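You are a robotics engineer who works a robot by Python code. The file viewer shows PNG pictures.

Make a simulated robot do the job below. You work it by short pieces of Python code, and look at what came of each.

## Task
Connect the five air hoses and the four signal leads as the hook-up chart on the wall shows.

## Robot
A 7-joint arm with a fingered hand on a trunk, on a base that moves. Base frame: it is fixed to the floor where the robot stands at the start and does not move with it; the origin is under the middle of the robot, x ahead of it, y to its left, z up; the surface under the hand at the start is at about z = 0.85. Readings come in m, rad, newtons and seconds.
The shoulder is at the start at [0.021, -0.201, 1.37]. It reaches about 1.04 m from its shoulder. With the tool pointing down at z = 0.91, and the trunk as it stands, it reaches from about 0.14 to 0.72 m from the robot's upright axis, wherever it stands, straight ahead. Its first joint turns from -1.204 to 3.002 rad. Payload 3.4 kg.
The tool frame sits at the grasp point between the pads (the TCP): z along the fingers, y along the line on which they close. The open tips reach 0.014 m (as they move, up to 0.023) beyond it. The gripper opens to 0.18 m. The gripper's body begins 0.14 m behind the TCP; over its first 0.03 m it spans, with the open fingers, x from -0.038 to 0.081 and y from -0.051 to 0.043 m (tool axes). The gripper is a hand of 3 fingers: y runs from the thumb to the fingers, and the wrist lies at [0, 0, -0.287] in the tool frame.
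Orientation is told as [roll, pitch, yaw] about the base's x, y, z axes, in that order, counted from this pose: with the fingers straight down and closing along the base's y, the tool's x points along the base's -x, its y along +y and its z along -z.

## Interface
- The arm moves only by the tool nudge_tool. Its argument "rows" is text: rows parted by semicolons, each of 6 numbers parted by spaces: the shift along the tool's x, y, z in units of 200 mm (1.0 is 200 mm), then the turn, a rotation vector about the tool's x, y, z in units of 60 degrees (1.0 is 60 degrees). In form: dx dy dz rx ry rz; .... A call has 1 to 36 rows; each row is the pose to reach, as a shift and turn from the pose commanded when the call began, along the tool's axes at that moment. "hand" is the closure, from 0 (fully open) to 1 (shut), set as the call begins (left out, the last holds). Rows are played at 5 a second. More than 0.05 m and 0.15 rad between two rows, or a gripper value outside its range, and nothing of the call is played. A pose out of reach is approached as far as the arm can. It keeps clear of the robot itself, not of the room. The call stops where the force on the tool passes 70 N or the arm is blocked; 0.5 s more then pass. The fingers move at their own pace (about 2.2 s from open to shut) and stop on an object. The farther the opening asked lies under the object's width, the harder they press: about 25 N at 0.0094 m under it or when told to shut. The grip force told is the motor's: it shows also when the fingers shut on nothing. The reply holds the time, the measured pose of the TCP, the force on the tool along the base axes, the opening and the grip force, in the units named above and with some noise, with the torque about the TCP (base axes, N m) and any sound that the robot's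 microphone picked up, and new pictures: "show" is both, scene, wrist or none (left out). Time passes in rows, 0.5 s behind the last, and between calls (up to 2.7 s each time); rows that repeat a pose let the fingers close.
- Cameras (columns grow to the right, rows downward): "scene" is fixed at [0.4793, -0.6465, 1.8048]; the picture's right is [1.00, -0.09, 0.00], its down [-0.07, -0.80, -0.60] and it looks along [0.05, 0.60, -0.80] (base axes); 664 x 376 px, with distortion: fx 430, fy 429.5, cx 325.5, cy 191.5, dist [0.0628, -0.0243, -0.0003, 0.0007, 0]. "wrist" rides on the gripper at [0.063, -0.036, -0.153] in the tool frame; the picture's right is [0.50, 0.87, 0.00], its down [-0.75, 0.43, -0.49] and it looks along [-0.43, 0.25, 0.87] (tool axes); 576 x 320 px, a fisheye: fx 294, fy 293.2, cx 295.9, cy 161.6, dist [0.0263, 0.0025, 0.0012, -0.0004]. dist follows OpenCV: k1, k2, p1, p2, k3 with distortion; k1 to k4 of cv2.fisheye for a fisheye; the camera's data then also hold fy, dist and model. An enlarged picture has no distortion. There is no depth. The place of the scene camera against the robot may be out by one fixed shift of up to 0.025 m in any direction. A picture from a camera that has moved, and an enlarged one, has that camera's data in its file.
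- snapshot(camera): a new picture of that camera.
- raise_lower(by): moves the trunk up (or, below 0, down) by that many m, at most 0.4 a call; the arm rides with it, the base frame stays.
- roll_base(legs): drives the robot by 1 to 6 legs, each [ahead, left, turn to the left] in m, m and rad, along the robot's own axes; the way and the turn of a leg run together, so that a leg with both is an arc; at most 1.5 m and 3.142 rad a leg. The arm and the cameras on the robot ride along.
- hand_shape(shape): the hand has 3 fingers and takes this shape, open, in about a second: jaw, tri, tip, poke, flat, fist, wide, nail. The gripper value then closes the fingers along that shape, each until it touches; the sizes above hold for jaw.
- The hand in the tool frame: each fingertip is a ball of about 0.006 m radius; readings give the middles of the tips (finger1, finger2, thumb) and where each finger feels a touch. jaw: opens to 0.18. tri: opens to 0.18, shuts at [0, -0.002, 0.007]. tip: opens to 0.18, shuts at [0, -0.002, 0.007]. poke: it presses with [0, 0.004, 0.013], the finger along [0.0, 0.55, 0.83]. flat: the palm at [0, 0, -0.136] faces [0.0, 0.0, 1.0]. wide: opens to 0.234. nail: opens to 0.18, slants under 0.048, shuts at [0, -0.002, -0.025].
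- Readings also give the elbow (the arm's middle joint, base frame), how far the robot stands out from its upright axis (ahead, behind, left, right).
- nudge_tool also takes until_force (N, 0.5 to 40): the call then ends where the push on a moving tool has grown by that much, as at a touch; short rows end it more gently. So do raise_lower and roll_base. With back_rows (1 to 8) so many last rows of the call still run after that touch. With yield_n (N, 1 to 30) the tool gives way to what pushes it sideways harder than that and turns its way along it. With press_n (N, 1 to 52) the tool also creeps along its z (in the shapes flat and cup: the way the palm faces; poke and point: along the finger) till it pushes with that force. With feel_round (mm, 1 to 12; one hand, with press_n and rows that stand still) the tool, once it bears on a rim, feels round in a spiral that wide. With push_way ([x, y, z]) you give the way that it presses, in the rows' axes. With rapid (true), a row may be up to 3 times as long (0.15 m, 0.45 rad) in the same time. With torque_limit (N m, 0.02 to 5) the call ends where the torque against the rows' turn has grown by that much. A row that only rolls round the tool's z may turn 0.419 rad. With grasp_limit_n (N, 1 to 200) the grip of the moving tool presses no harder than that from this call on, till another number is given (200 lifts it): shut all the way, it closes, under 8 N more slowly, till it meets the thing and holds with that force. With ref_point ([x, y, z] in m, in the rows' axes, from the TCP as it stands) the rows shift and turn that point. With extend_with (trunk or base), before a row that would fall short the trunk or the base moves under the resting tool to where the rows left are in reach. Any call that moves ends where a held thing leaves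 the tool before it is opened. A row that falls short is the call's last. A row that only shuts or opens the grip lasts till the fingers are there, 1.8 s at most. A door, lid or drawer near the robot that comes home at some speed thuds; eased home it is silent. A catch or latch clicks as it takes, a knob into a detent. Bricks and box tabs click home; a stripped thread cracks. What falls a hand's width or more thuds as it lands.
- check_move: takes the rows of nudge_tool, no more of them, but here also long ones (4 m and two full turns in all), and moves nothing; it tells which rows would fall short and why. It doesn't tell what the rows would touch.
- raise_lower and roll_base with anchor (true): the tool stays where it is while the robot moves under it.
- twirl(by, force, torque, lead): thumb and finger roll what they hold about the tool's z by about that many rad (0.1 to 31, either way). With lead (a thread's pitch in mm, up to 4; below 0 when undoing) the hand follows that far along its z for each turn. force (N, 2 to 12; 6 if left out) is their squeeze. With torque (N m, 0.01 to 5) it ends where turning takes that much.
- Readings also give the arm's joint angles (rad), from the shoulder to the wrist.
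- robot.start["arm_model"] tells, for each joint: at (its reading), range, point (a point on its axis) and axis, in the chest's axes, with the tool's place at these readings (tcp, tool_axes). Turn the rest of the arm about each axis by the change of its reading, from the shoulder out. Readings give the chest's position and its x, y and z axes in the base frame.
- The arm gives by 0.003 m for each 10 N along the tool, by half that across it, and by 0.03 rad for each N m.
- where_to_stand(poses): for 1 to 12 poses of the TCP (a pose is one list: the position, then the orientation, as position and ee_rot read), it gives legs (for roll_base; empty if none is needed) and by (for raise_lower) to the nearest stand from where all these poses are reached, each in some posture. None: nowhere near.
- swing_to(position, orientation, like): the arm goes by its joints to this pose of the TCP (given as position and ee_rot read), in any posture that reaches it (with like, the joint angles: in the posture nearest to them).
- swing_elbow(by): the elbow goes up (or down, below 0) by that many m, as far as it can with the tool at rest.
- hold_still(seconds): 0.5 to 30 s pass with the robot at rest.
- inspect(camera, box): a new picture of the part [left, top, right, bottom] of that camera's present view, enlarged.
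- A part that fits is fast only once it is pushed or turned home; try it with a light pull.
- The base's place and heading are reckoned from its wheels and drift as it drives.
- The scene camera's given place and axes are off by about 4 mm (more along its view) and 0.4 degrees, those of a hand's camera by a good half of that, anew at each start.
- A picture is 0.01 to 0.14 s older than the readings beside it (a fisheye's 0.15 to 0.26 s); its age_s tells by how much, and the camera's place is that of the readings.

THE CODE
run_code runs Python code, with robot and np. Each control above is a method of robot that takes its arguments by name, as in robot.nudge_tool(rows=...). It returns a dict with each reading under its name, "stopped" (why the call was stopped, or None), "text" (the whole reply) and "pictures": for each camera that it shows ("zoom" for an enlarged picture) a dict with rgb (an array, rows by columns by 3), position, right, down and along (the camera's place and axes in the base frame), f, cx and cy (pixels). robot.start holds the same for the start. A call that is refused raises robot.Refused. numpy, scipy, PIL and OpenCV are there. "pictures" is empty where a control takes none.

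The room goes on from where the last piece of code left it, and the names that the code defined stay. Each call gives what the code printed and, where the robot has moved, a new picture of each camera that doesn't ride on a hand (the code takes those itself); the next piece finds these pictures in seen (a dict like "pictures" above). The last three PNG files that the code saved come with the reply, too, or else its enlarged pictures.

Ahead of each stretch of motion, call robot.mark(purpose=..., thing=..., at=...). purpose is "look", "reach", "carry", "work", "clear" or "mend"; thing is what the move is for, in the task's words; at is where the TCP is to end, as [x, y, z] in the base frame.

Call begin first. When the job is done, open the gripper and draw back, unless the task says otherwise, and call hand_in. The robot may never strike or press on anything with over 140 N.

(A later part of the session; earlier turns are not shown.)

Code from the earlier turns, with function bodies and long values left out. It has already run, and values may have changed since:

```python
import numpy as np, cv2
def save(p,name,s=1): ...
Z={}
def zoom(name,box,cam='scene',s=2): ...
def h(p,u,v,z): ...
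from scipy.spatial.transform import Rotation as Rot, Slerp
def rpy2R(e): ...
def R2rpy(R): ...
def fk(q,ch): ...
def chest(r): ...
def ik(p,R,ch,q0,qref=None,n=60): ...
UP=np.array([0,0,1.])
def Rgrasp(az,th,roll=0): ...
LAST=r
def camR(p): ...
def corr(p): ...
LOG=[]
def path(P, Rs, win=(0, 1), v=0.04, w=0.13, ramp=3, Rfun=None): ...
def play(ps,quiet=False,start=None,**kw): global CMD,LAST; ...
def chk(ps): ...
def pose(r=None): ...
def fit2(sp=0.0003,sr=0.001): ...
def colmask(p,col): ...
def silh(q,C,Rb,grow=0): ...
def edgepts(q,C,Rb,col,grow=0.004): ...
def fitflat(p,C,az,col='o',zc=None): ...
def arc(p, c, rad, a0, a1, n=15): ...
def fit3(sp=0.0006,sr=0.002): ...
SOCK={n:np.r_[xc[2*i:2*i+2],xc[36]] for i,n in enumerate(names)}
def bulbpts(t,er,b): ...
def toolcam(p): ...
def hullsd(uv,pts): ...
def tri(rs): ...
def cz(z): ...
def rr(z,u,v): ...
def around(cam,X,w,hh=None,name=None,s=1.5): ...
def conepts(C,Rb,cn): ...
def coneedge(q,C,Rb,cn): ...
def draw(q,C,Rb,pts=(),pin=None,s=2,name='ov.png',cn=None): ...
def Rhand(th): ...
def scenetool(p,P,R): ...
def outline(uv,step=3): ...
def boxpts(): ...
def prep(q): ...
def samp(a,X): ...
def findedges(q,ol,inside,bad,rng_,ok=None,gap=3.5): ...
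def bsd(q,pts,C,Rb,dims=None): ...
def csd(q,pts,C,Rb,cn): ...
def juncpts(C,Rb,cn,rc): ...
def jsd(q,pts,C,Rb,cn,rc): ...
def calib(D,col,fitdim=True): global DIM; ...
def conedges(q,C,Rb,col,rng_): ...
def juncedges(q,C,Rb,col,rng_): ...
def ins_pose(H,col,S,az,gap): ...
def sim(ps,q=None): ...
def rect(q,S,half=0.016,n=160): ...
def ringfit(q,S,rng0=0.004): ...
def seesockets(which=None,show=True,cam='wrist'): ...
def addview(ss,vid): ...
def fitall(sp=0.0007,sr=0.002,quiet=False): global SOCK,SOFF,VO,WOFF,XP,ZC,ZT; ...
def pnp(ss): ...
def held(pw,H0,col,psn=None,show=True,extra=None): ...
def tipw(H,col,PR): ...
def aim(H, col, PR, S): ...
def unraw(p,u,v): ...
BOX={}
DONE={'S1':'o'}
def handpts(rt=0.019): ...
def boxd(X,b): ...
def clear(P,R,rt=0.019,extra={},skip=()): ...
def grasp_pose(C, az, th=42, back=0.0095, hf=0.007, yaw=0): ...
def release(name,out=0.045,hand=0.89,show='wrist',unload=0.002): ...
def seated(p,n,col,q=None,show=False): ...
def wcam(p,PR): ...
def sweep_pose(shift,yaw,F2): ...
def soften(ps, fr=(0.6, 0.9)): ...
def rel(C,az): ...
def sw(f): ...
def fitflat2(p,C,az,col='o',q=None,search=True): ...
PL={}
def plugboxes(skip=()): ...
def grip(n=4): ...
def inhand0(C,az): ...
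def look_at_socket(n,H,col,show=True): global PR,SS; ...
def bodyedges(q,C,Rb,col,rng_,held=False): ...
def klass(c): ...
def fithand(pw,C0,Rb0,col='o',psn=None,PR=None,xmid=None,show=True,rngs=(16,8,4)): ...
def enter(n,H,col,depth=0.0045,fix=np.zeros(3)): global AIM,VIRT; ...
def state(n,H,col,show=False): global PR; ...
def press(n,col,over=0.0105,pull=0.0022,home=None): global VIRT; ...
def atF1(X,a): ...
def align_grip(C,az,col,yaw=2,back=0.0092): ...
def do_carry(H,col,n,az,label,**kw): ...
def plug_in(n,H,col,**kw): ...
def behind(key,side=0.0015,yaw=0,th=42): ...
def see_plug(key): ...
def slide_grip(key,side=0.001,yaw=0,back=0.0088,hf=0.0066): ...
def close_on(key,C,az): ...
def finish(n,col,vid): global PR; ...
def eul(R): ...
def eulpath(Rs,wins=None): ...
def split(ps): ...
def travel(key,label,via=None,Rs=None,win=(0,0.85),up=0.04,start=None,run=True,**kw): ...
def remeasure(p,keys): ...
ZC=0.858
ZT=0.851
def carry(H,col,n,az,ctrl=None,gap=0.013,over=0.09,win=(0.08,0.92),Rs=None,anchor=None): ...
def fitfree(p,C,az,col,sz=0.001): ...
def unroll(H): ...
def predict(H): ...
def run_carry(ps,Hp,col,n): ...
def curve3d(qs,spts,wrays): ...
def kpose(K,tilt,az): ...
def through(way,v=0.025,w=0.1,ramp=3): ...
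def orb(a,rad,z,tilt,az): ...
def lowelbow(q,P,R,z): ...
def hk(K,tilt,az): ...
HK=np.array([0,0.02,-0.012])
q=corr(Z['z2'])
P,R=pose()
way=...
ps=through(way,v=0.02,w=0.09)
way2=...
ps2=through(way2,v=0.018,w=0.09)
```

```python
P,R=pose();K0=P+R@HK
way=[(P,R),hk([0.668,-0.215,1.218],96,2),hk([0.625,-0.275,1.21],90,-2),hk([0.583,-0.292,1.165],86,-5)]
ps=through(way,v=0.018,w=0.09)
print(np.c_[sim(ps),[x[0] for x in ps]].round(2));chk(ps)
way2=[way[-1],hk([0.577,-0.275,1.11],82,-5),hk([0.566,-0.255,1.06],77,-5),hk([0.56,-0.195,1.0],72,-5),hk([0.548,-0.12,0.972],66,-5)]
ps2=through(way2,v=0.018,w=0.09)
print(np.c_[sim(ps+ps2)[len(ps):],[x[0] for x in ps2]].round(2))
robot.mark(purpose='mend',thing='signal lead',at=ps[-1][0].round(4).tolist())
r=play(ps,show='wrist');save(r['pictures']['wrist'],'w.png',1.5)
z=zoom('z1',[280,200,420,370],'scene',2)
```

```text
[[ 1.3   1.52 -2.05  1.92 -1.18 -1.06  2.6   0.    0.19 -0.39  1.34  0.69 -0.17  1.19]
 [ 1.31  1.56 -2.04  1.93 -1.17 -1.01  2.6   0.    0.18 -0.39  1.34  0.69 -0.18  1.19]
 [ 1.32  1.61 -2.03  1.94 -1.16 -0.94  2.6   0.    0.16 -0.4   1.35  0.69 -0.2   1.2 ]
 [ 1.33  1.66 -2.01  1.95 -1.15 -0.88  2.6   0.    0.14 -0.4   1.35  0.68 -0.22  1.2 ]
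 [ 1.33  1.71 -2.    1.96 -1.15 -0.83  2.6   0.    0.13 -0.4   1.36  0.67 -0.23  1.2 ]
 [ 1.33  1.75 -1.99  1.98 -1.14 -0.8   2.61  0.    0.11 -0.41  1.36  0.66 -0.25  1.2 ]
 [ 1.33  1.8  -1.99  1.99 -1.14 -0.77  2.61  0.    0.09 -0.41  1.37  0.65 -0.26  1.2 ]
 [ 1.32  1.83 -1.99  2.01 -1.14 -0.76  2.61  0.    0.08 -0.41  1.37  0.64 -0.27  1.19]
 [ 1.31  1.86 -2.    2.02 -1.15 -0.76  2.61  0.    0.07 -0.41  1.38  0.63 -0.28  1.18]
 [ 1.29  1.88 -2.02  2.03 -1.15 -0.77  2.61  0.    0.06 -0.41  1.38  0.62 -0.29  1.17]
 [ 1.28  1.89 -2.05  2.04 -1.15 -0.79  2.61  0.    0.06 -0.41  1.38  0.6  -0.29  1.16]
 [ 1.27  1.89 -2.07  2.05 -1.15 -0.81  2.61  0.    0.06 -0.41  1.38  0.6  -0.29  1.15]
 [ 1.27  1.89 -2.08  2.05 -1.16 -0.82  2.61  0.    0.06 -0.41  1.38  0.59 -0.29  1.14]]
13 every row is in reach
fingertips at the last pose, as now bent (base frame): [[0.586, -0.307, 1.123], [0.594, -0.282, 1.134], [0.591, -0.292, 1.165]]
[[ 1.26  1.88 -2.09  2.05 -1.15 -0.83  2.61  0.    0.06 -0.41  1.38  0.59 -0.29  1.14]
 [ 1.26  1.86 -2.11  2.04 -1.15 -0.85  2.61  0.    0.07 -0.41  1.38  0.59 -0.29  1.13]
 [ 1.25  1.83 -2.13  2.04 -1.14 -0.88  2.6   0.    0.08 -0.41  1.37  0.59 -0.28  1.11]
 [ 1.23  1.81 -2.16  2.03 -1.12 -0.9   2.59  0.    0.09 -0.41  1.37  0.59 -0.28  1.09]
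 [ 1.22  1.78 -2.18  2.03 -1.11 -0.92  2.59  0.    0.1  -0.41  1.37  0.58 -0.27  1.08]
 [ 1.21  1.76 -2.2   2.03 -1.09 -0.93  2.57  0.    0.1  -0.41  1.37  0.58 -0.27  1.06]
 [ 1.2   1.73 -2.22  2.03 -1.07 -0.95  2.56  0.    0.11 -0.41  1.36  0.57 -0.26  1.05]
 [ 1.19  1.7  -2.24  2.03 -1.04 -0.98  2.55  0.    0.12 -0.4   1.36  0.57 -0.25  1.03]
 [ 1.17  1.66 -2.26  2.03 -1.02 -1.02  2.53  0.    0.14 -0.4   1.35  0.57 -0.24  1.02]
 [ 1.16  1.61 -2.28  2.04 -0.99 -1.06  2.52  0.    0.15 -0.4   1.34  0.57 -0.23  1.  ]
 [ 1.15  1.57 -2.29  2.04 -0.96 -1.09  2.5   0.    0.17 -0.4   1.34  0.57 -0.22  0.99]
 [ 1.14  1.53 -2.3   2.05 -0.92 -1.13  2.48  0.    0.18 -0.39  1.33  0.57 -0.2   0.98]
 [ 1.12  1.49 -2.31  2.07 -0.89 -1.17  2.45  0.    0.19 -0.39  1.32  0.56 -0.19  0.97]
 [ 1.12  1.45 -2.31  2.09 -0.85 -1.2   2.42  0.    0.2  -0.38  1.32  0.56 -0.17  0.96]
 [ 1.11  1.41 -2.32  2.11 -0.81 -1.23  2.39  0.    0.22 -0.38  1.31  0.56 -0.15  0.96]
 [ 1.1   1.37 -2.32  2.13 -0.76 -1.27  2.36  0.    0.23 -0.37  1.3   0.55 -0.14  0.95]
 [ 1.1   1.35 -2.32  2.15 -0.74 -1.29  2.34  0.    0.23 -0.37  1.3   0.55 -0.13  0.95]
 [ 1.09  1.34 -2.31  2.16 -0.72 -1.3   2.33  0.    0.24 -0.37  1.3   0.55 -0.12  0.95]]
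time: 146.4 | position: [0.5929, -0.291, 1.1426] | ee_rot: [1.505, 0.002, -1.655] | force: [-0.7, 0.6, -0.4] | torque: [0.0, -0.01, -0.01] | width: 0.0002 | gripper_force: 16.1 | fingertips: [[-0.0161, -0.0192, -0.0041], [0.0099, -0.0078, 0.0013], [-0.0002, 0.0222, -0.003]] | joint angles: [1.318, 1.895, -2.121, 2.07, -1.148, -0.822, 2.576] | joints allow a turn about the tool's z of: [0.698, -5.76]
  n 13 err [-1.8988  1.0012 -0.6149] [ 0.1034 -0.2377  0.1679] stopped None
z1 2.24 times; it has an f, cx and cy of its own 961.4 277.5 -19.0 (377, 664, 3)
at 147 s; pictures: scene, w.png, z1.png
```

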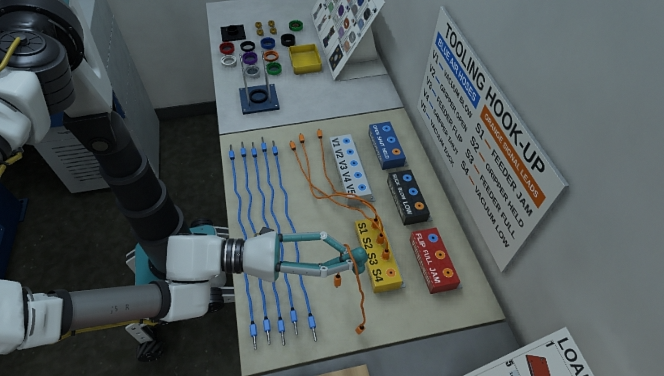

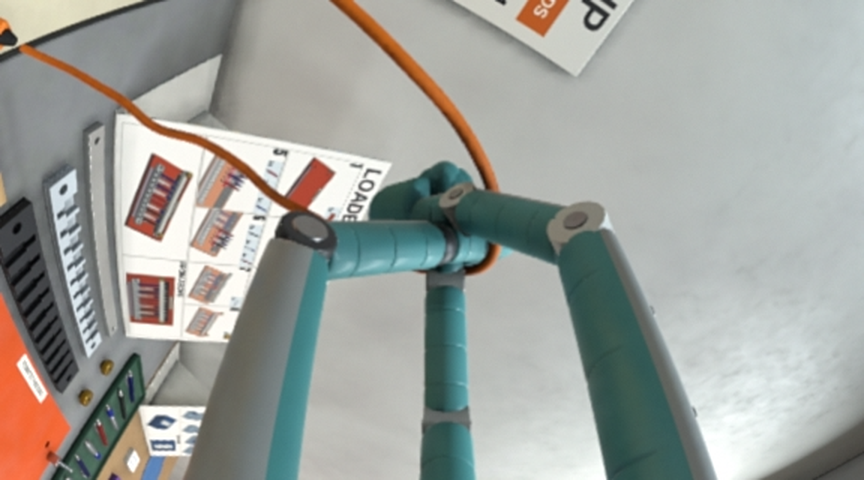

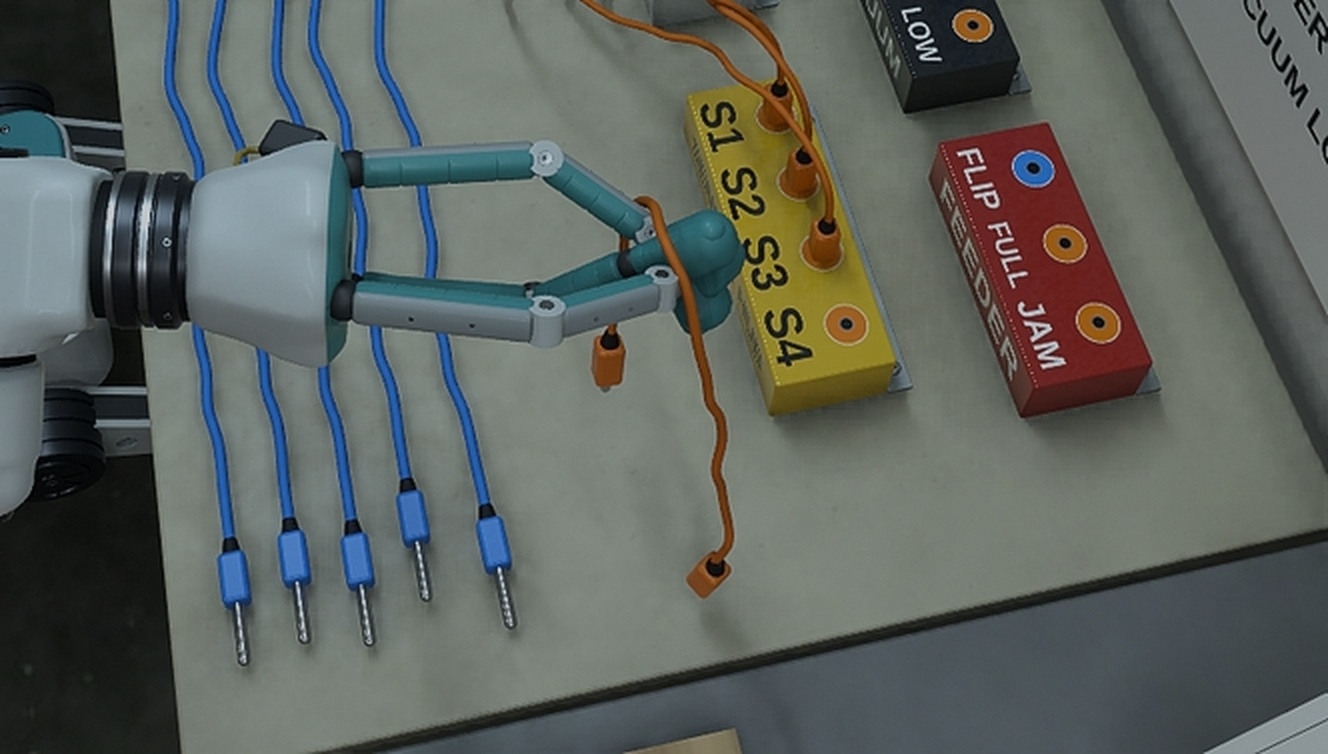

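```python
P,R=pose()
way2=[(P,R),hk([0.58,-0.282,1.128],84,-5),hk([0.574,-0.258,1.085],80,-5),hk([0.567,-0.243,1.048],76,-5),hk([0.56,-0.19,1.0],72,-5),hk([0.548,-0.115,0.972],66,-5)]
ps2=through(way2,v=0.016,w=0.09);chk(ps2)
robot.mark(purpose='mend',thing='signal lead',at=ps2[-1][0].round(4).tolist())
r=play(ps2,show='wrist');save(r['pictures']['wrist'],'w.png',1.5)
z=zoom('z1',[280,180,420,350],'scene',2)
```

```text
20 every row is in reach
fingertips at the last pose, as now bent (base frame): [[0.54, -0.129, 0.932], [0.551, -0.104, 0.94], [0.559, -0.115, 0.97]]
time: 154.1 | position: [0.5529, -0.1153, 0.9461] | ee_rot: [1.148, 0.001, -1.656] | force: [-0.3, 0.6, 0.2] | torque: [0.03, -0.01, -0.01] | width: 0.0002 | gripper_force: 15.9 | fingertips: [[-0.0161, -0.0192, -0.0041], [0.0099, -0.0078, 0.0013], [-0.0002, 0.0222, -0.003]] | joint angles: [0.894, 1.333, -2.084, 2.164, -0.714, -1.299, 2.264] | joints allow a turn about the tool's z of: [0.698, -5.411]
  n 20 err [ 2.8659  0.7501 -0.2148] [ 0.0344  0.0714 -0.0426] stopped None
z1 2.23 times; it has an f, cx and cy of its own 958.7 277.6 25.6 (377, 664, 3)
at 154 s; pictures: scene, w.png, z1.png
```

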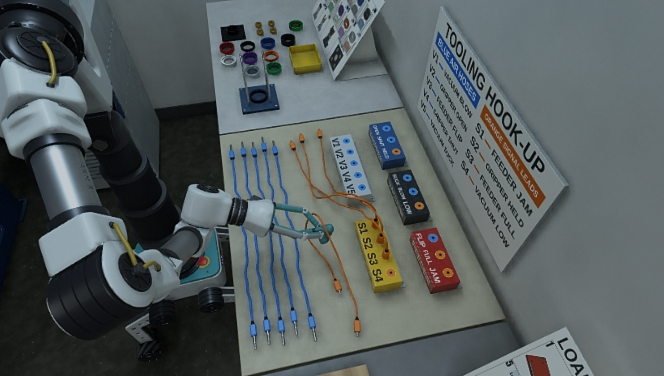

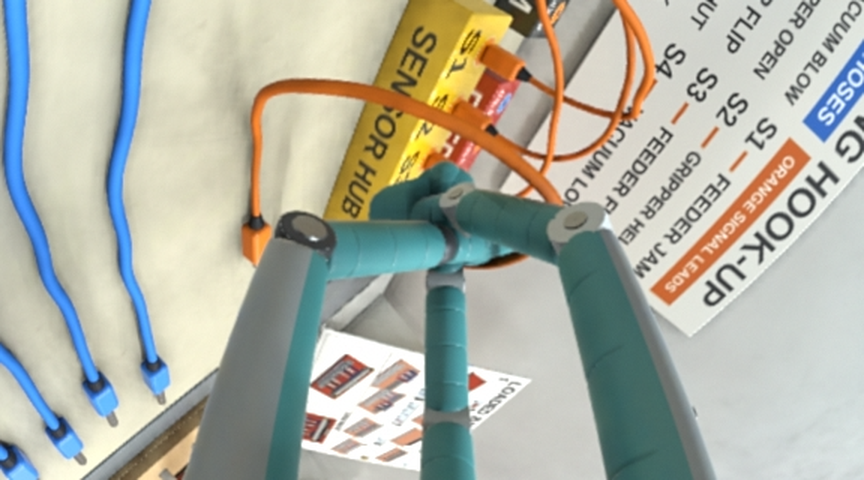

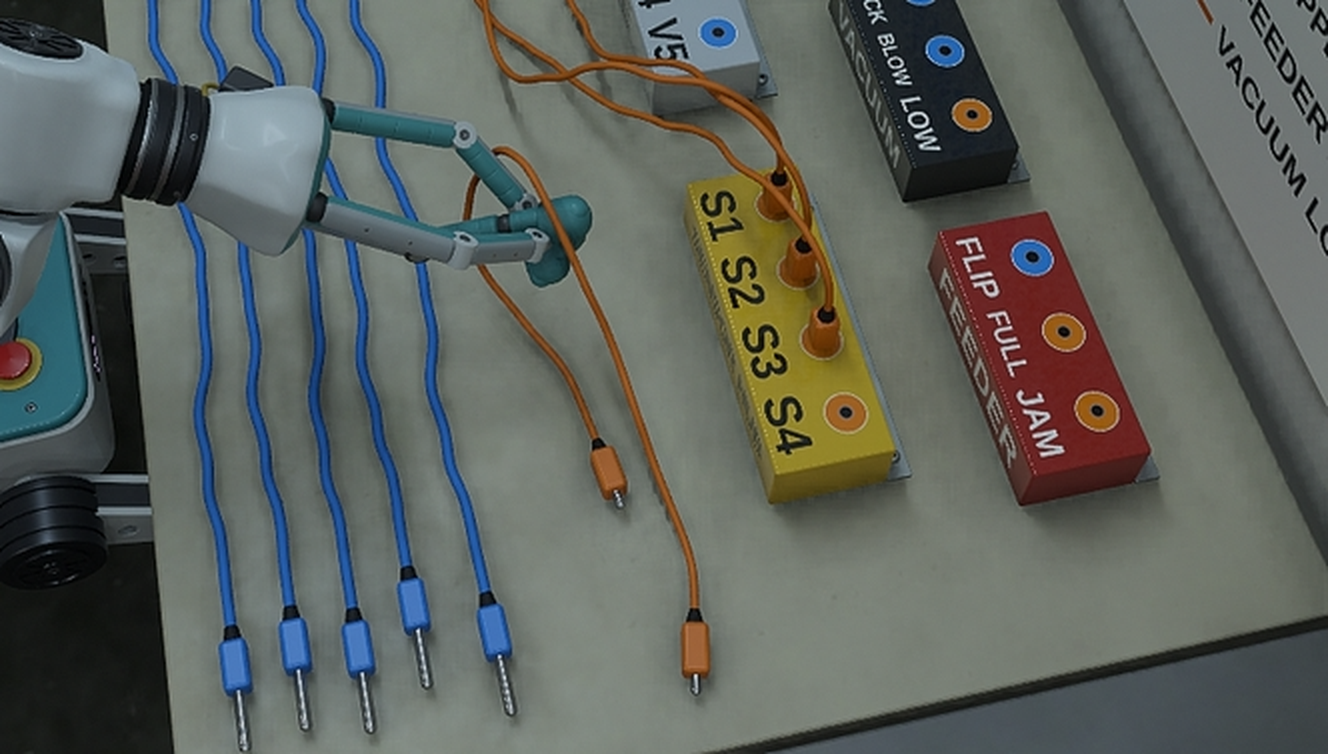

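```python
P,R=pose()
def tp(X,tilt,az): return np.array(X,float),rpy2R(np.radians([tilt,0,az-90]))
way=[(P,R),tp(P+[-0.006,0,-0.012],60,-5),tp(P+[-0.035,0.002,-0.026],48,-3),tp(P+[-0.07,0.002,-0.018],38,2),tp(P+[-0.088,-0.005,0.025],26,10)]
ps=through(way,v=0.014,w=0.09);chk(ps);print([clear(*x,0.012) for x in ps])
robot.mark(purpose='clear',thing='signal lead',at=ps[-1][0].round(4).tolist())
r=play(ps,hand=0.925,show='wrist');save(r['pictures']['wrist'],'w.png',1.5)
z=zoom('z1',[280,180,420,350],'scene',2)
```

```text
12 every row is in reach
fingertips at the last pose, as now bent (base frame): [[0.449, -0.138, 0.968], [0.456, -0.111, 0.968], [0.484, -0.116, 0.985]]
[(np.float64(85.6), 'S'), (np.float64(84.1), 'S'), (np.float64(86.9), 'S'), (np.float64(95.8), 'S'), (np.float64(107.7), 'S'), (np.float64(121.0), 'S'), (np.float64(134.6), 'S'), (np.float64(147.2), 'S'), (np.float64(157.3), 'S'), (np.float64(165.5), 'S'), (np.float64(170.6), 'S'), (np.float64(173.2), 'S')]
time: 162.2 | position: [0.4655, -0.1186, 0.9717] | ee_rot: [0.455, -0.002, -1.398] | force: [0.4, -0.3, 0.7] | torque: [-0.02, -0.01, 0.0] | width: 0.0139 | gripper_force: 0.0 | fingertips: [[0.0108, 0.0061, 0.0075], [-0.0106, 0.0053, 0.0076], [0.0, -0.0127, 0.0065]] | joint angles: [-0.442, 2.114, -0.593, 2.491, 0.014, -0.6, 1.998] | joints allow a turn about the tool's z of: [1.222, -5.934]
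  n 12 err [ 0.2557 -0.8481 -0.6322] [-0.1393 -0.0511 -0.1571] stopped None
z1 2.23 times; it has an f, cx and cy of its own 958.7 277.6 25.6 (377, 664, 3)
at 162 s; pictures: scene, w.png, z1.png
```

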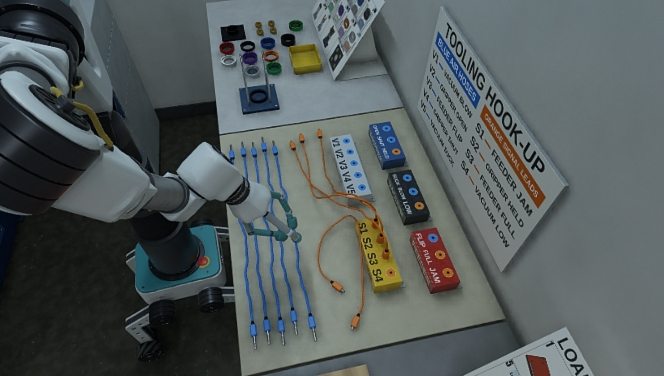

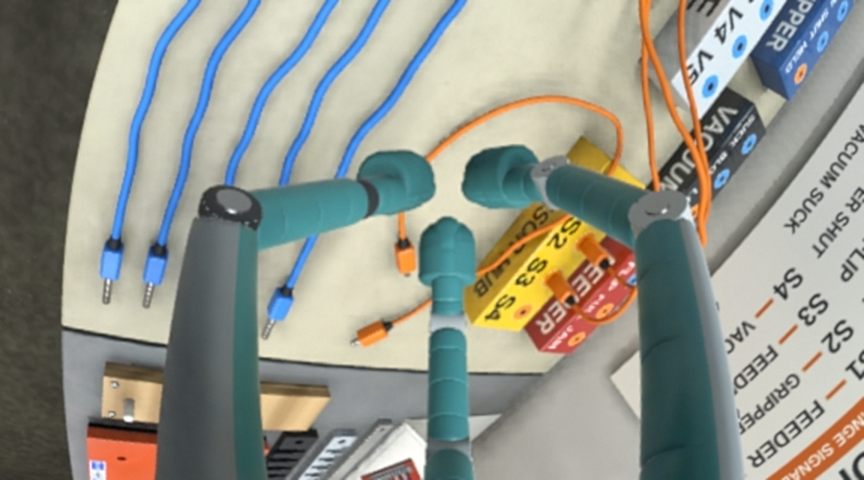

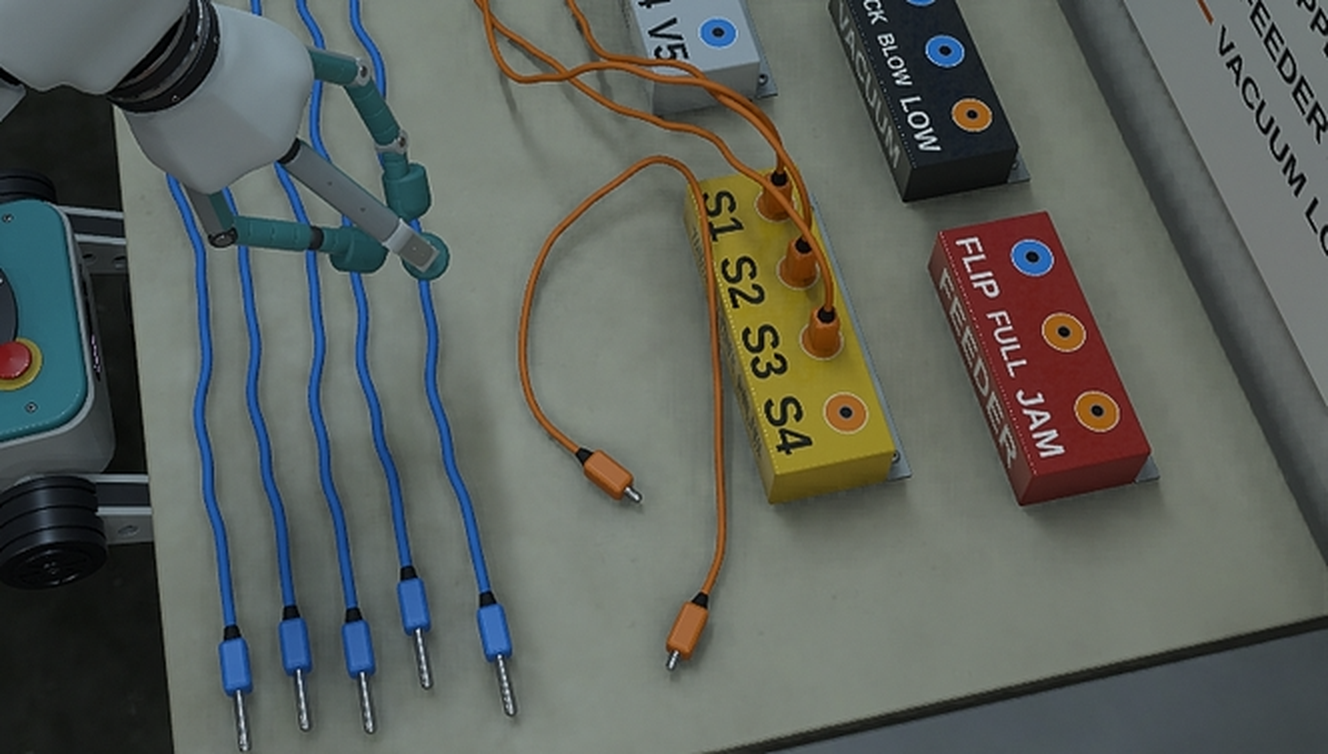

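```python
q=corr(Z['z1'])
def guess(q,rear,front,col='o'):
    a=h(q,*rear,ZC);b=h(q,*front,ZC);d=(b-a)[:2];return a[:2],np.degrees(np.arctan2(d[1],d[0]))
c,a=guess(q,(687,630),(670,668));PL['O1e']=(c,a,'o')
c,a=guess(q,(608,475),(640,500));PL['O1w']=(c,a,'o')
print(PL['O1e'],PL['O1w'])
around('scene',[0.55,-0.27,ZC],100,name='h1',s=2)
PL['B5n']=(h(q,494,630,ZC)[:2],-83,'b')
remeasure(Z['h1'],['O1e','O1w','B5n'])
print(LAST['elbow'])
for r_ in LOG:
    if abs(r_['ee_rot'][0]+0.84)<0.05 and r_['position'][2]<0.88: print(np.round(r_['position'],2),np.round(r_['ee_rot'],2),r_['joint angles'],np.round(r_['elbow'],2))
for k,yw in (('O1e',0),('O1e',8),('O1w',0),('O1w',-8)):
    G,RG=grasp_pose(*PL[k][:2],yaw=yw);print(k,yw,clear(G,RG,0.019,plugboxes([k])),np.degrees(R2rpy(RG)))
```

```text
(array([ 0.5976, -0.3002]), np.float64(-121.25693085547854), 'o') (array([ 0.5672, -0.2123]), np.float64(-45.878841078101004), 'o')
O1e [ 0.5976 -0.3005] -121.5 0.45 59 moved [ 0.  -0.4]
O1w [ 0.5674 -0.2122] -45.9 0.24 48 moved [0.2 0.1]
B5n [ 0.4999 -0.2921] -82.5 0.29 57 moved [ 0.1 -1.5]
[0.2464, -0.3392, 1.5204]
[ 0.58 -0.24  0.87] [-0.84  0.    0.13] [0.768, 0.927, -1.415, 1.735, 0.51, -1.873, -0.611] [ 0.31 -0.27  1.19]
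[ 0.58 -0.26  0.87] [-0.83 -0.    0.12] [0.763, 0.96, -1.405, 1.731, 0.517, -1.84, -0.627] [ 0.31 -0.28  1.19]
[ 0.58 -0.26  0.87] [-0.83  0.    0.12] [0.764, 0.962, -1.403, 1.726, 0.517, -1.834, -0.632] [ 0.31 -0.28  1.2 ]
[ 0.58 -0.26  0.87] [-0.83 -0.    0.12] [0.764, 0.96, -1.405, 1.724, 0.515, -1.834, -0.632] [ 0.31 -0.28  1.2 ]
[ 0.64 -0.29  0.87] [-0.84  0.    0.99] [0.386, 1.272, -1.171, 1.841, 0.016, -1.087, -1.164] [ 0.21 -0.36  1.24]
[ 0.59 -0.28  0.87] [-0.84  0.    0.26] [0.494, 0.963, -1.077, 1.744, 0.276, -1.784, -0.883] [ 0.26 -0.29  1.16]
[ 0.59 -0.27  0.87] [-0.84  0.    0.17] [0.511, 0.904, -1.059, 1.702, 0.297, -1.862, -0.841] [ 0.28 -0.28  1.15]
[ 0.59 -0.27  0.87] [-0.84 -0.01  0.09] [0.532, 0.862, -1.042, 1.642, 0.318, -1.897, -0.81] [ 0.28 -0.27  1.14]
[ 0.59 -0.27  0.87] [-0.84 -0.    0.09] [0.532, 0.86, -1.042, 1.642, 0.316, -1.899, -0.81] [ 0.28 -0.27  1.14]
[ 0.56 -0.26  0.87] [-0.84  0.   -0.17] [0.826, 0.901, -1.407, 1.627, 0.719, -1.946, -0.438] [ 0.33 -0.26  1.2 ]
[ 0.56 -0.27  0.87] [-0.84  0.    0.05] [0.808, 0.983, -1.471, 1.742, 0.588, -1.852, -0.541] [ 0.31 -0.29  1.2 ]
[ 0.57 -0.27  0.87] [-0.84  0.    0.2 ] [0.792, 1.044, -1.513, 1.829, 0.49, -1.782, -0.607] [ 0.3  -0.3   1.22]
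[ 0.57 -0.27  0.87] [-0.84 -0.    0.2 ] [0.794, 1.042, -1.513, 1.829, 0.49, -1.785, -0.607] [ 0.3  -0.3   1.22]
[ 0.52 -0.26  0.87] [-0.84 -0.    0.13] [0.757, 1.061, -1.503, 1.923, 0.522, -1.871, -0.496] [ 0.29 -0.31  1.21]
[ 0.53 -0.27  0.87] [-0.84 -0.    0.14] [0.777, 1.079, -1.532, 1.911, 0.525, -1.834, -0.51] [ 0.29 -0.32  1.22]
[ 0.53 -0.27  0.87] [-0.84 -0.    0.14] [0.777, 1.079, -1.532, 1.911, 0.524, -1.834, -0.508] [ 0.29 -0.32  1.22]
[0.48 0.17 0.87] [-0.84  0.   -2.63] [0.693, 0.815, -1.037, 1.712, 1.799, -1.204, 1.798] [ 0.32 -0.24  1.16]
[0.48 0.18 0.87] [-0.84  0.   -2.62] [0.698, 0.794, -1.044, 1.71, 1.785, -1.204, 1.81] [ 0.32 -0.24  1.16]
[0.48 0.19 0.87] [-0.84  0.   -2.62] [0.696, 0.792, -1.044, 1.707, 1.789, -1.204, 1.806] [ 0.33 -0.24  1.16]
O1e 0 (np.float64(9.0), 'plug S3') [-48.      0.    -31.525]
O1e 8 (np.float64(3.3), 'S') [-48.     -0.    -23.525]
O1w 0 (np.float64(57.1), 'B4n') [-48.       0.      44.0791]
O1w -8 (np.float64(58.0), 'S') [-48.       0.      36.0791]
at 162 s; pictures: h1.png
```

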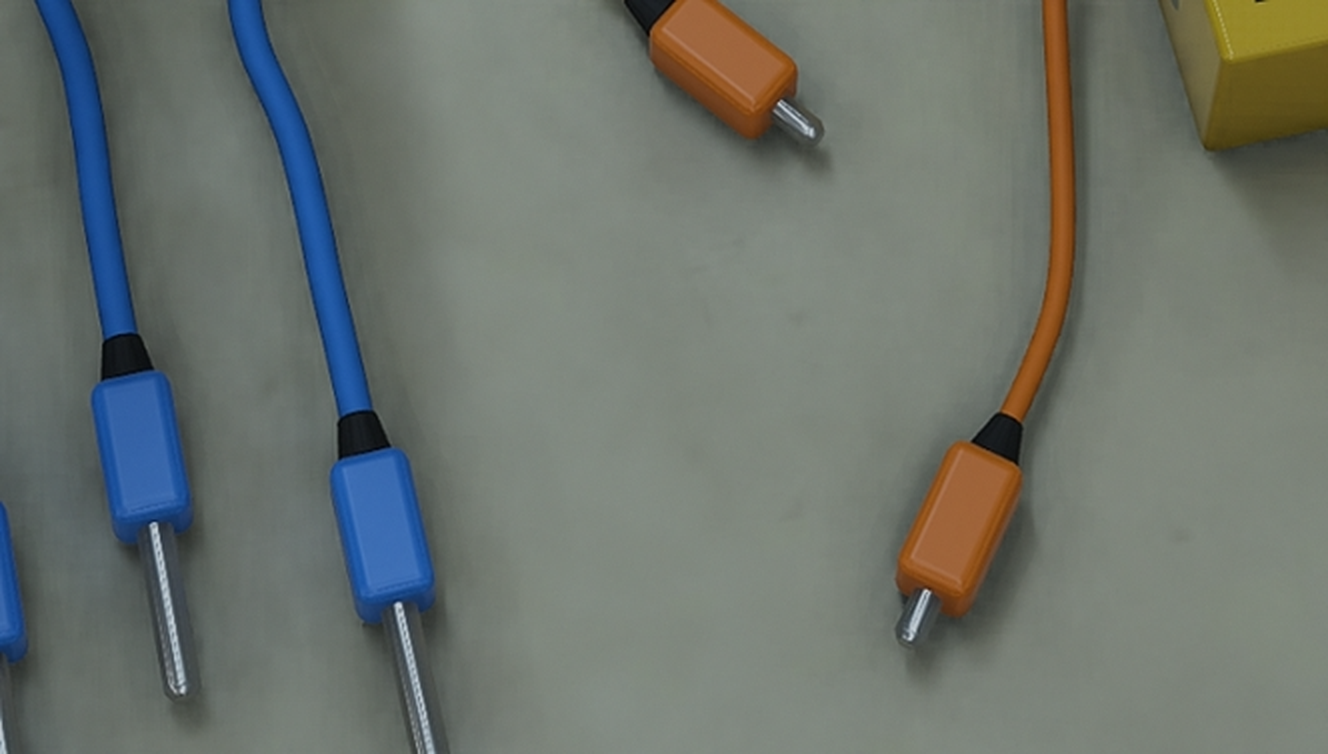

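```python
ch=chest(LAST)
C,az,_=PL['O1e']
for yw in (-8,-4,0,4,8,16,24,32,45,60):
    G,RG=grasp_pose(C,az,yaw=yw,back=0.0088)
    X,rad=handpts();X=G+X@RG.T
    d={k:round(1000*(boxd(X,b)-rad).min(),1) for k,b in list(BOX.items())+[('S3p',(SOCK['S3']+UP*0.018,np.eye(3),np.array([0.009,0.009,0.018])))] if k in('S','S3p')}
    q,e=ik(G,RG,ch,np.array([0.826,0.901,-1.407,1.627,0.719,-1.946,-0.438]),n=80)
    print(yw,d,q.round(2),round(e,4),fk(q,ch)[2][3].round(2))
```

```text
-8 {'S': np.float64(21.9), 'S3p': np.float64(11.7)} [ 1.17  0.65 -1.8   0.88  1.28 -1.78 -0.39] 0.0 [ 0.41 -0.17  1.23]
-4 {'S': np.float64(16.8), 'S3p': np.float64(9.7)} [ 1.18  0.69 -1.82  0.99  1.25 -1.77 -0.38] 0.0 [ 0.41 -0.19  1.24]
0 {'S': np.float64(12.5), 'S3p': np.float64(9.2)} [ 1.18  0.73 -1.83  1.08  1.21 -1.76 -0.37] 0.0 [ 0.4  -0.2   1.24]
4 {'S': np.float64(7.6), 'S3p': np.float64(10.2)} [ 1.18  0.76 -1.83  1.16  1.16 -1.75 -0.38] 0.0 [ 0.4  -0.21  1.24]
8 {'S': np.float64(3.7), 'S3p': np.float64(12.5)} [ 1.18  0.79 -1.82  1.24  1.11 -1.75 -0.39] 0.0 [ 0.39 -0.22  1.24]
16 {'S': np.float64(-4.6), 'S3p': np.float64(20.8)} [ 1.15  0.85 -1.8   1.37  0.99 -1.74 -0.42] 0.0 [ 0.38 -0.24  1.24]
24 {'S': np.float64(-8.8), 'S3p': np.float64(27.2)} [ 1.1   0.91 -1.76  1.49  0.86 -1.73 -0.48] 0.0 [ 0.36 -0.26  1.24]
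32 {'S': np.float64(-9.0), 'S3p': np.float64(35.4)} [ 1.02  0.96 -1.69  1.59  0.72 -1.72 -0.55] 0.0 [ 0.34 -0.28  1.23]
45 {'S': np.float64(3.9), 'S3p': np.float64(49.8)} [ 0.84  1.04 -1.53  1.71  0.49 -1.67 -0.71] 0.0 [ 0.3  -0.3   1.22]
60 {'S': np.float64(21.7), 'S3p': np.float64(65.4)} [ 0.6   1.13 -1.33  1.82  0.26 -1.54 -0.89] 0.0 [ 0.26 -0.33  1.21]
at 162 s; pictures: none, as the robot has not moved
```

```python
C,az,_=PL['O1e'];G,RG=grasp_pose(C,az,back=0.012,hf=0.0075,yaw=-2);G1=G+UP*0.022
P,R=pose()
ps=path([P,P+[0.02,-0.03,0.08],G1+[-0.02,-0.01,0.14],G1+[0,0,0.06],G1],None,win=(0,0.85),v=0.04,w=0.13,Rfun=eulpath([R,RG]));ps=soften(ps,(0.8,))
print([clear(*x,0.019,plugboxes(['O1e'])) for x in ps]);print(np.c_[sim(ps),[x[0] for x in ps]].round(2));chk(ps)
```

```text
[(np.float64(145.5), 'O1w'), (np.float64(148.8), 'O1w'), (np.float64(147.9), 'O1w'), (np.float64(145.6), 'O1w'), (np.float64(143.2), 'O1w'), (np.float64(140.8), 'O1w'), (np.float64(137.4), 'O1w'), (np.float64(132.1), 'O1w'), (np.float64(126.2), 'S'), (np.float64(116.0), 'S'), (np.float64(104.7), 'S'), (np.float64(91.6), 'S'), (np.float64(75.1), 'S'), (np.float64(51.6), 'S'), (np.float64(35.2), 'O1w'), (np.float64(27.1), 'O1w'), (np.float64(25.2), 'O1w')]
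[[-0.38  2.15 -0.65  2.47  0.02 -0.52  2.    0.    0.24 -0.33  1.54  0.47 -0.13  0.98]
 [-0.35  2.26 -0.65  2.42  0.1  -0.35  1.98  0.    0.24 -0.3   1.57  0.48 -0.14  1.  ]
 [-0.41  2.43 -0.62  2.31  0.18 -0.1   1.95  0.    0.26 -0.26  1.61  0.49 -0.16  1.01]
 [-0.5   2.55 -0.6   2.19  0.21  0.11  1.95  0.01  0.29 -0.22  1.62  0.51 -0.18  1.02]
 [-0.58  2.55 -0.58  2.04  0.08  0.31  2.08  0.05  0.32 -0.21  1.61  0.52 -0.2   1.02]
 [-0.65  2.55 -0.51  1.87 -0.15  0.49  2.27  0.04  0.33 -0.21  1.6   0.53 -0.21  1.02]
 [-0.71  2.55 -0.41  1.71 -0.35  0.66  2.39  0.02  0.35 -0.2   1.58  0.54 -0.22  1.02]
 [-0.8   2.55 -0.32  1.57 -0.48  0.81  2.45  0.01  0.37 -0.2   1.56  0.55 -0.24  1.01]
 [-0.89  2.55 -0.22  1.44 -0.58  0.95  2.47  0.01  0.38 -0.19  1.54  0.56 -0.25  1.01]
 [-0.99  2.55 -0.13  1.32 -0.68  1.07  2.47  0.01  0.4  -0.19  1.51  0.56 -0.26  1.  ]
 [-1.1   2.55 -0.02  1.2  -0.79  1.18  2.47  0.01  0.42 -0.18  1.48  0.57 -0.27  0.99]
 [-1.13  2.55  0.07  1.1  -0.89  1.28  2.46  0.06  0.42 -0.18  1.47  0.58 -0.28  0.98]
 [-1.13  2.55  0.12  1.01 -0.98  1.34  2.45  0.14  0.42 -0.18  1.47  0.59 -0.28  0.96]
 [-1.13  2.55  0.15  0.94 -1.02  1.35  2.44  0.23  0.42 -0.18  1.47  0.6  -0.29  0.93]
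 [-1.13  2.55  0.14  0.91 -1.    1.32  2.44  0.28  0.42 -0.18  1.47  0.6  -0.29  0.9 ]
 [-1.13  2.55  0.13  0.9  -0.99  1.31  2.44  0.29  0.42 -0.18  1.47  0.6  -0.29  0.89]
 [-1.13  2.55  0.13  0.9  -0.99  1.3   2.44  0.3   0.42 -0.18  1.47  0.6  -0.29  0.89]]
17 would fall short: row 12, 13, 14, 15, 16, 17 (row 12: joint 1, 2 at its end (1 is at the shoulder); short by 0.007 m and 0.052 rad; another posture of the arm reaches the last pose; with extend_with the robot looks for a place from which the rows are in reach)
fingertips at the last pose, as now bent (base frame): [[0.592, -0.285, 0.883], [0.61, -0.297, 0.882], [0.594, -0.302, 0.897]]
at 162 s; pictures: scene
```

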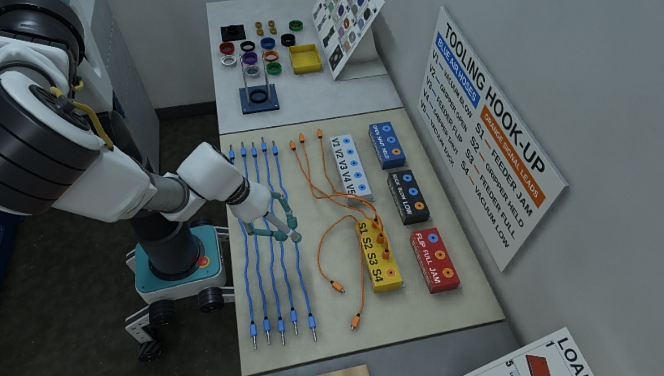

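```python
G2=G+np.array([-0.01,0,0.11]);RG2=Rgrasp(az+8,46)
qt,e=ik(G2,RG2,ch,np.array([1.18,0.73,-1.83,1.08,1.21,-1.76,-0.37]),n=80);print(qt,e,fk(qt,ch)[2][3])
q0=np.array(LAST['joint angles'])
for f in np.linspace(0,1,13):
    p_,R_,js,_=fk(q0+(qt-q0)*f,ch);print(round(f,2),p_.round(3),np.degrees(R2rpy(R_)).round(0),clear(p_,R_,0.012,plugboxes()),js[3].round(2),js[5].round(2))
```

```text
[ 1.4768  0.9629 -1.9505  1.5558  1.2534 -1.8348 -0.3433] 4.654949356235925e-16 [ 0.3755 -0.2714  1.3304]
0.0 [ 0.463 -0.113  0.976] [ 26.  -1. -80.] (np.float64(152.5), 'O1w') [ 0.25 -0.33  1.52] [ 0.34 -0.13  1.23]
0.08 [ 0.5   -0.194  0.98 ] [ 29.  -9. -85.] (np.float64(113.0), 'O1w') [ 0.21 -0.36  1.5 ] [ 0.36 -0.17  1.23]
0.17 [ 0.516 -0.266  0.976] [ 30. -16. -89.] (np.float64(93.0), 'B5n') [ 0.18 -0.38  1.47] [ 0.37 -0.2   1.21]
0.25 [ 0.517 -0.322  0.961] [ 28. -22. -91.] (np.float64(81.8), 'B5n') [ 0.17 -0.39  1.44] [ 0.39 -0.22  1.2 ]
0.33 [ 0.511 -0.359  0.939] [ 22. -27. -90.] (np.float64(72.9), 'B5n') [ 0.16 -0.4   1.4 ] [ 0.4  -0.24  1.18]
0.42 [ 0.504 -0.378  0.912] [ 14. -30. -86.] (np.float64(51.4), 'B5n') [ 0.17 -0.4   1.37] [ 0.42 -0.25  1.15]
0.5 [ 0.5   -0.38   0.887] [  4. -31. -78.] (np.float64(29.7), 'B5n') [ 0.18 -0.39  1.33] [ 0.45 -0.24  1.13]
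0.58 [ 0.503 -0.37   0.869] [ -6. -29. -69.] (np.float64(7.5), 'B5n') [ 0.2  -0.38  1.31] [ 0.48 -0.23  1.12]
0.67 [ 0.512 -0.354  0.861] [-16. -26. -59.] (np.float64(-4.0), 'B5n') [ 0.24 -0.37  1.29] [ 0.52 -0.21  1.11]
0.75 [ 0.526 -0.335  0.867] [-25. -21. -48.] (np.float64(6.4), 'B5n') [ 0.27 -0.35  1.28] [ 0.55 -0.19  1.11]
0.83 [ 0.546 -0.317  0.889] [-32. -14. -39.] (np.float64(25.3), 'O1e') [ 0.31 -0.32  1.29] [ 0.59 -0.16  1.12]
0.92 [ 0.569 -0.303  0.926] [-39.  -7. -30.] (np.float64(47.3), 'O1e') [ 0.34 -0.3   1.3 ] [ 0.63 -0.13  1.15]
1.0 [ 0.593 -0.291  0.98 ] [-44.   0. -24.] (np.float64(90.9), 'S') [ 0.38 -0.27  1.33] [ 0.67 -0.11  1.19]
at 162 s; pictures: none, as the robot has not moved
```

```python
P,R=pose()
def leanpath(Ra,Rb,lean):
    base=eulpath([Ra,Rb]);lean=np.array(lean,float)
    return lambda u: Rot.from_rotvec(np.radians(lean)*np.sin(np.pi*u)).as_matrix()@base(u)
for lean in ([0,-30,0],[-10,-40,0],[-25,-30,0]):
    ps=path([P,P+[0.05,-0.07,0.05],G1+[-0.01,-0.02,0.13],G1+[0,0,0.06],G1],None,win=(0,0.88),v=0.04,w=0.13,Rfun=leanpath(R,RG,lean));ps=soften(ps,(0.8,))
    print(lean,min(clear(*x,0.019,plugboxes(['O1e'])) for x in ps));print(np.c_[sim(ps),[x[0] for x in ps]][::2].round(2));chk(ps)
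```

```text
[0, -30, 0] (np.float64(25.2), 'O1w')
[[-0.38  2.13 -0.65  2.45  0.01 -0.52  1.99  0.    0.24 -0.33  1.53  0.47 -0.13  0.98]
 [-0.25  2.16 -0.76  2.31 -0.05 -0.32  1.93  0.    0.21 -0.33  1.55  0.51 -0.18  1.  ]
 [-0.39  2.28 -0.66  2.16 -0.05 -0.22  1.83  0.    0.25 -0.3   1.57  0.55 -0.23  1.  ]
 [-0.65  2.55 -0.57  2.04  0.09 -0.07  1.85  0.01  0.33 -0.21  1.59  0.57 -0.26  1.  ]
 [-0.85  2.55 -0.54  1.82 -0.14  0.23  2.2   0.16  0.37 -0.2   1.55  0.58 -0.27  0.99]
 [-0.96  2.55 -0.18  1.45 -0.88  0.78  2.68  0.03  0.4  -0.19  1.52  0.59 -0.28  0.98]
 [-1.13  2.55  0.06  1.18 -1.    1.13  2.6   0.04  0.42 -0.18  1.47  0.59 -0.29  0.96]
 [-1.13  2.55  0.14  0.94 -1.02  1.34  2.44  0.22  0.42 -0.18  1.47  0.6  -0.29  0.93]
 [-1.13  2.55  0.13  0.9  -0.99  1.31  2.44  0.29  0.42 -0.18  1.47  0.6  -0.29  0.89]]
18 would fall short: row 14, 15, 16, 17, 18 (row 14: joint 1, 2 at its end (1 is at the shoulder); short by 0.01 m and 0.122 rad; another posture of the arm reaches the last pose; with extend_with the robot looks for a place from which the rows are in reach)
fingertips at the last pose, as now bent (base frame): [[0.592, -0.285, 0.883], [0.61, -0.297, 0.882], [0.594, -0.302, 0.897]]
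[-10, -40, 0] (np.float64(25.2), 'O1w')
[[-0.38  2.12 -0.65  2.45  0.01 -0.53  1.99  0.    0.24 -0.33  1.53  0.47 -0.13  0.98]
 [-0.27  2.14 -0.75  2.37 -0.1  -0.48  1.94  0.    0.22 -0.34  1.54  0.51 -0.18  1.  ]
 [-0.37  2.17 -0.69  2.31 -0.15 -0.61  1.85  0.    0.24 -0.33  1.54  0.54 -0.22  1.  ]
 [-0.61  2.4  -0.53  2.26  0.08 -0.62  1.79  0.    0.31 -0.26  1.57  0.56 -0.25  1.  ]
 [-0.74  2.55 -0.42  2.18  0.57 -0.48  1.46  0.03  0.35 -0.2   1.58  0.57 -0.27  0.99]
 [-0.82  2.55 -0.15  2.05  1.3  -0.67  0.71  0.    0.37 -0.19  1.56  0.58 -0.28  0.98]
 [-0.98  2.55  0.05  1.82  1.68 -0.91  0.26  0.    0.4  -0.18  1.52  0.59 -0.28  0.97]
 [-1.13  2.55  0.23  1.56  1.84 -1.17 -0.05  0.04  0.42 -0.17  1.47  0.59 -0.29  0.96]
 [-1.13  2.55  0.32  1.31  1.93 -1.35 -0.3   0.21  0.42 -0.17  1.48  0.6  -0.29  0.93]
 [-1.13  2.55  0.32  1.27  1.94 -1.31 -0.31  0.27  0.42 -0.17  1.48  0.6  -0.29  0.89]]
20 would fall short: row 16, 17, 18, 19, 20 (row 16: joint 1, 2 at its end (1 is at the shoulder); short by 0.012 m and 0.14 rad; another posture of the arm reaches the last pose; with extend_with the robot looks for a place from which the rows are in reach)
fingertips at the last pose, as now bent (base frame): [[0.592, -0.285, 0.883], [0.61, -0.297, 0.882], [0.594, -0.302, 0.897]]
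[-25, -30, 0] (np.float64(25.2), 'O1w')
[[-0.39  2.13 -0.64  2.45  0.01 -0.53  1.99  0.    0.24 -0.33  1.53  0.47 -0.13  0.98]
 [-0.41  2.25 -0.62  2.4   0.04 -0.52  1.94  0.    0.25 -0.3   1.56  0.5  -0.17  1.  ]
 [-0.57  2.41 -0.52  2.38  0.11 -0.64  1.91  0.    0.3  -0.25  1.58  0.53 -0.21  1.  ]
 [-0.71  2.55 -0.39  2.34  0.41 -0.75  1.72  0.    0.35 -0.2   1.58  0.55 -0.24  1.  ]
 [-0.81  2.55 -0.18  2.23  0.9  -0.86  1.26  0.    0.37 -0.19  1.56  0.56 -0.26  1.  ]
 [-0.91  2.55  0.    2.04  1.33 -0.95  0.79  0.    0.39 -0.18  1.53  0.58 -0.27  0.99]
 [-1.05  2.55  0.15  1.8   1.62 -1.08  0.37  0.    0.41 -0.18  1.5   0.59 -0.28  0.98]
 [-1.13  2.55  0.27  1.54  1.81 -1.24  0.01  0.07  0.42 -0.17  1.47  0.59 -0.29  0.96]
 [-1.13  2.55  0.33  1.31  1.93 -1.35 -0.3   0.21  0.42 -0.17  1.48  0.6  -0.29  0.93]
 [-1.13  2.55  0.32  1.27  1.94 -1.31 -0.31  0.27  0.42 -0.17  1.48  0.6  -0.29  0.89]]
20 would fall short: row 15, 16, 17, 18, 19, 20 (row 15: joint 1, 2 at its end (1 is at the shoulder); short by 0.007 m and 0.07 rad; another posture of the arm reaches the last pose; with extend_with the robot looks for a place from which the rows are in reach)
fingertips at the last pose, as now bent (base frame): [[0.592, -0.285, 0.883], [0.61, -0.297, 0.882], [0.594, -0.302, 0.897]]
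at 162 s; pictures: scene
```

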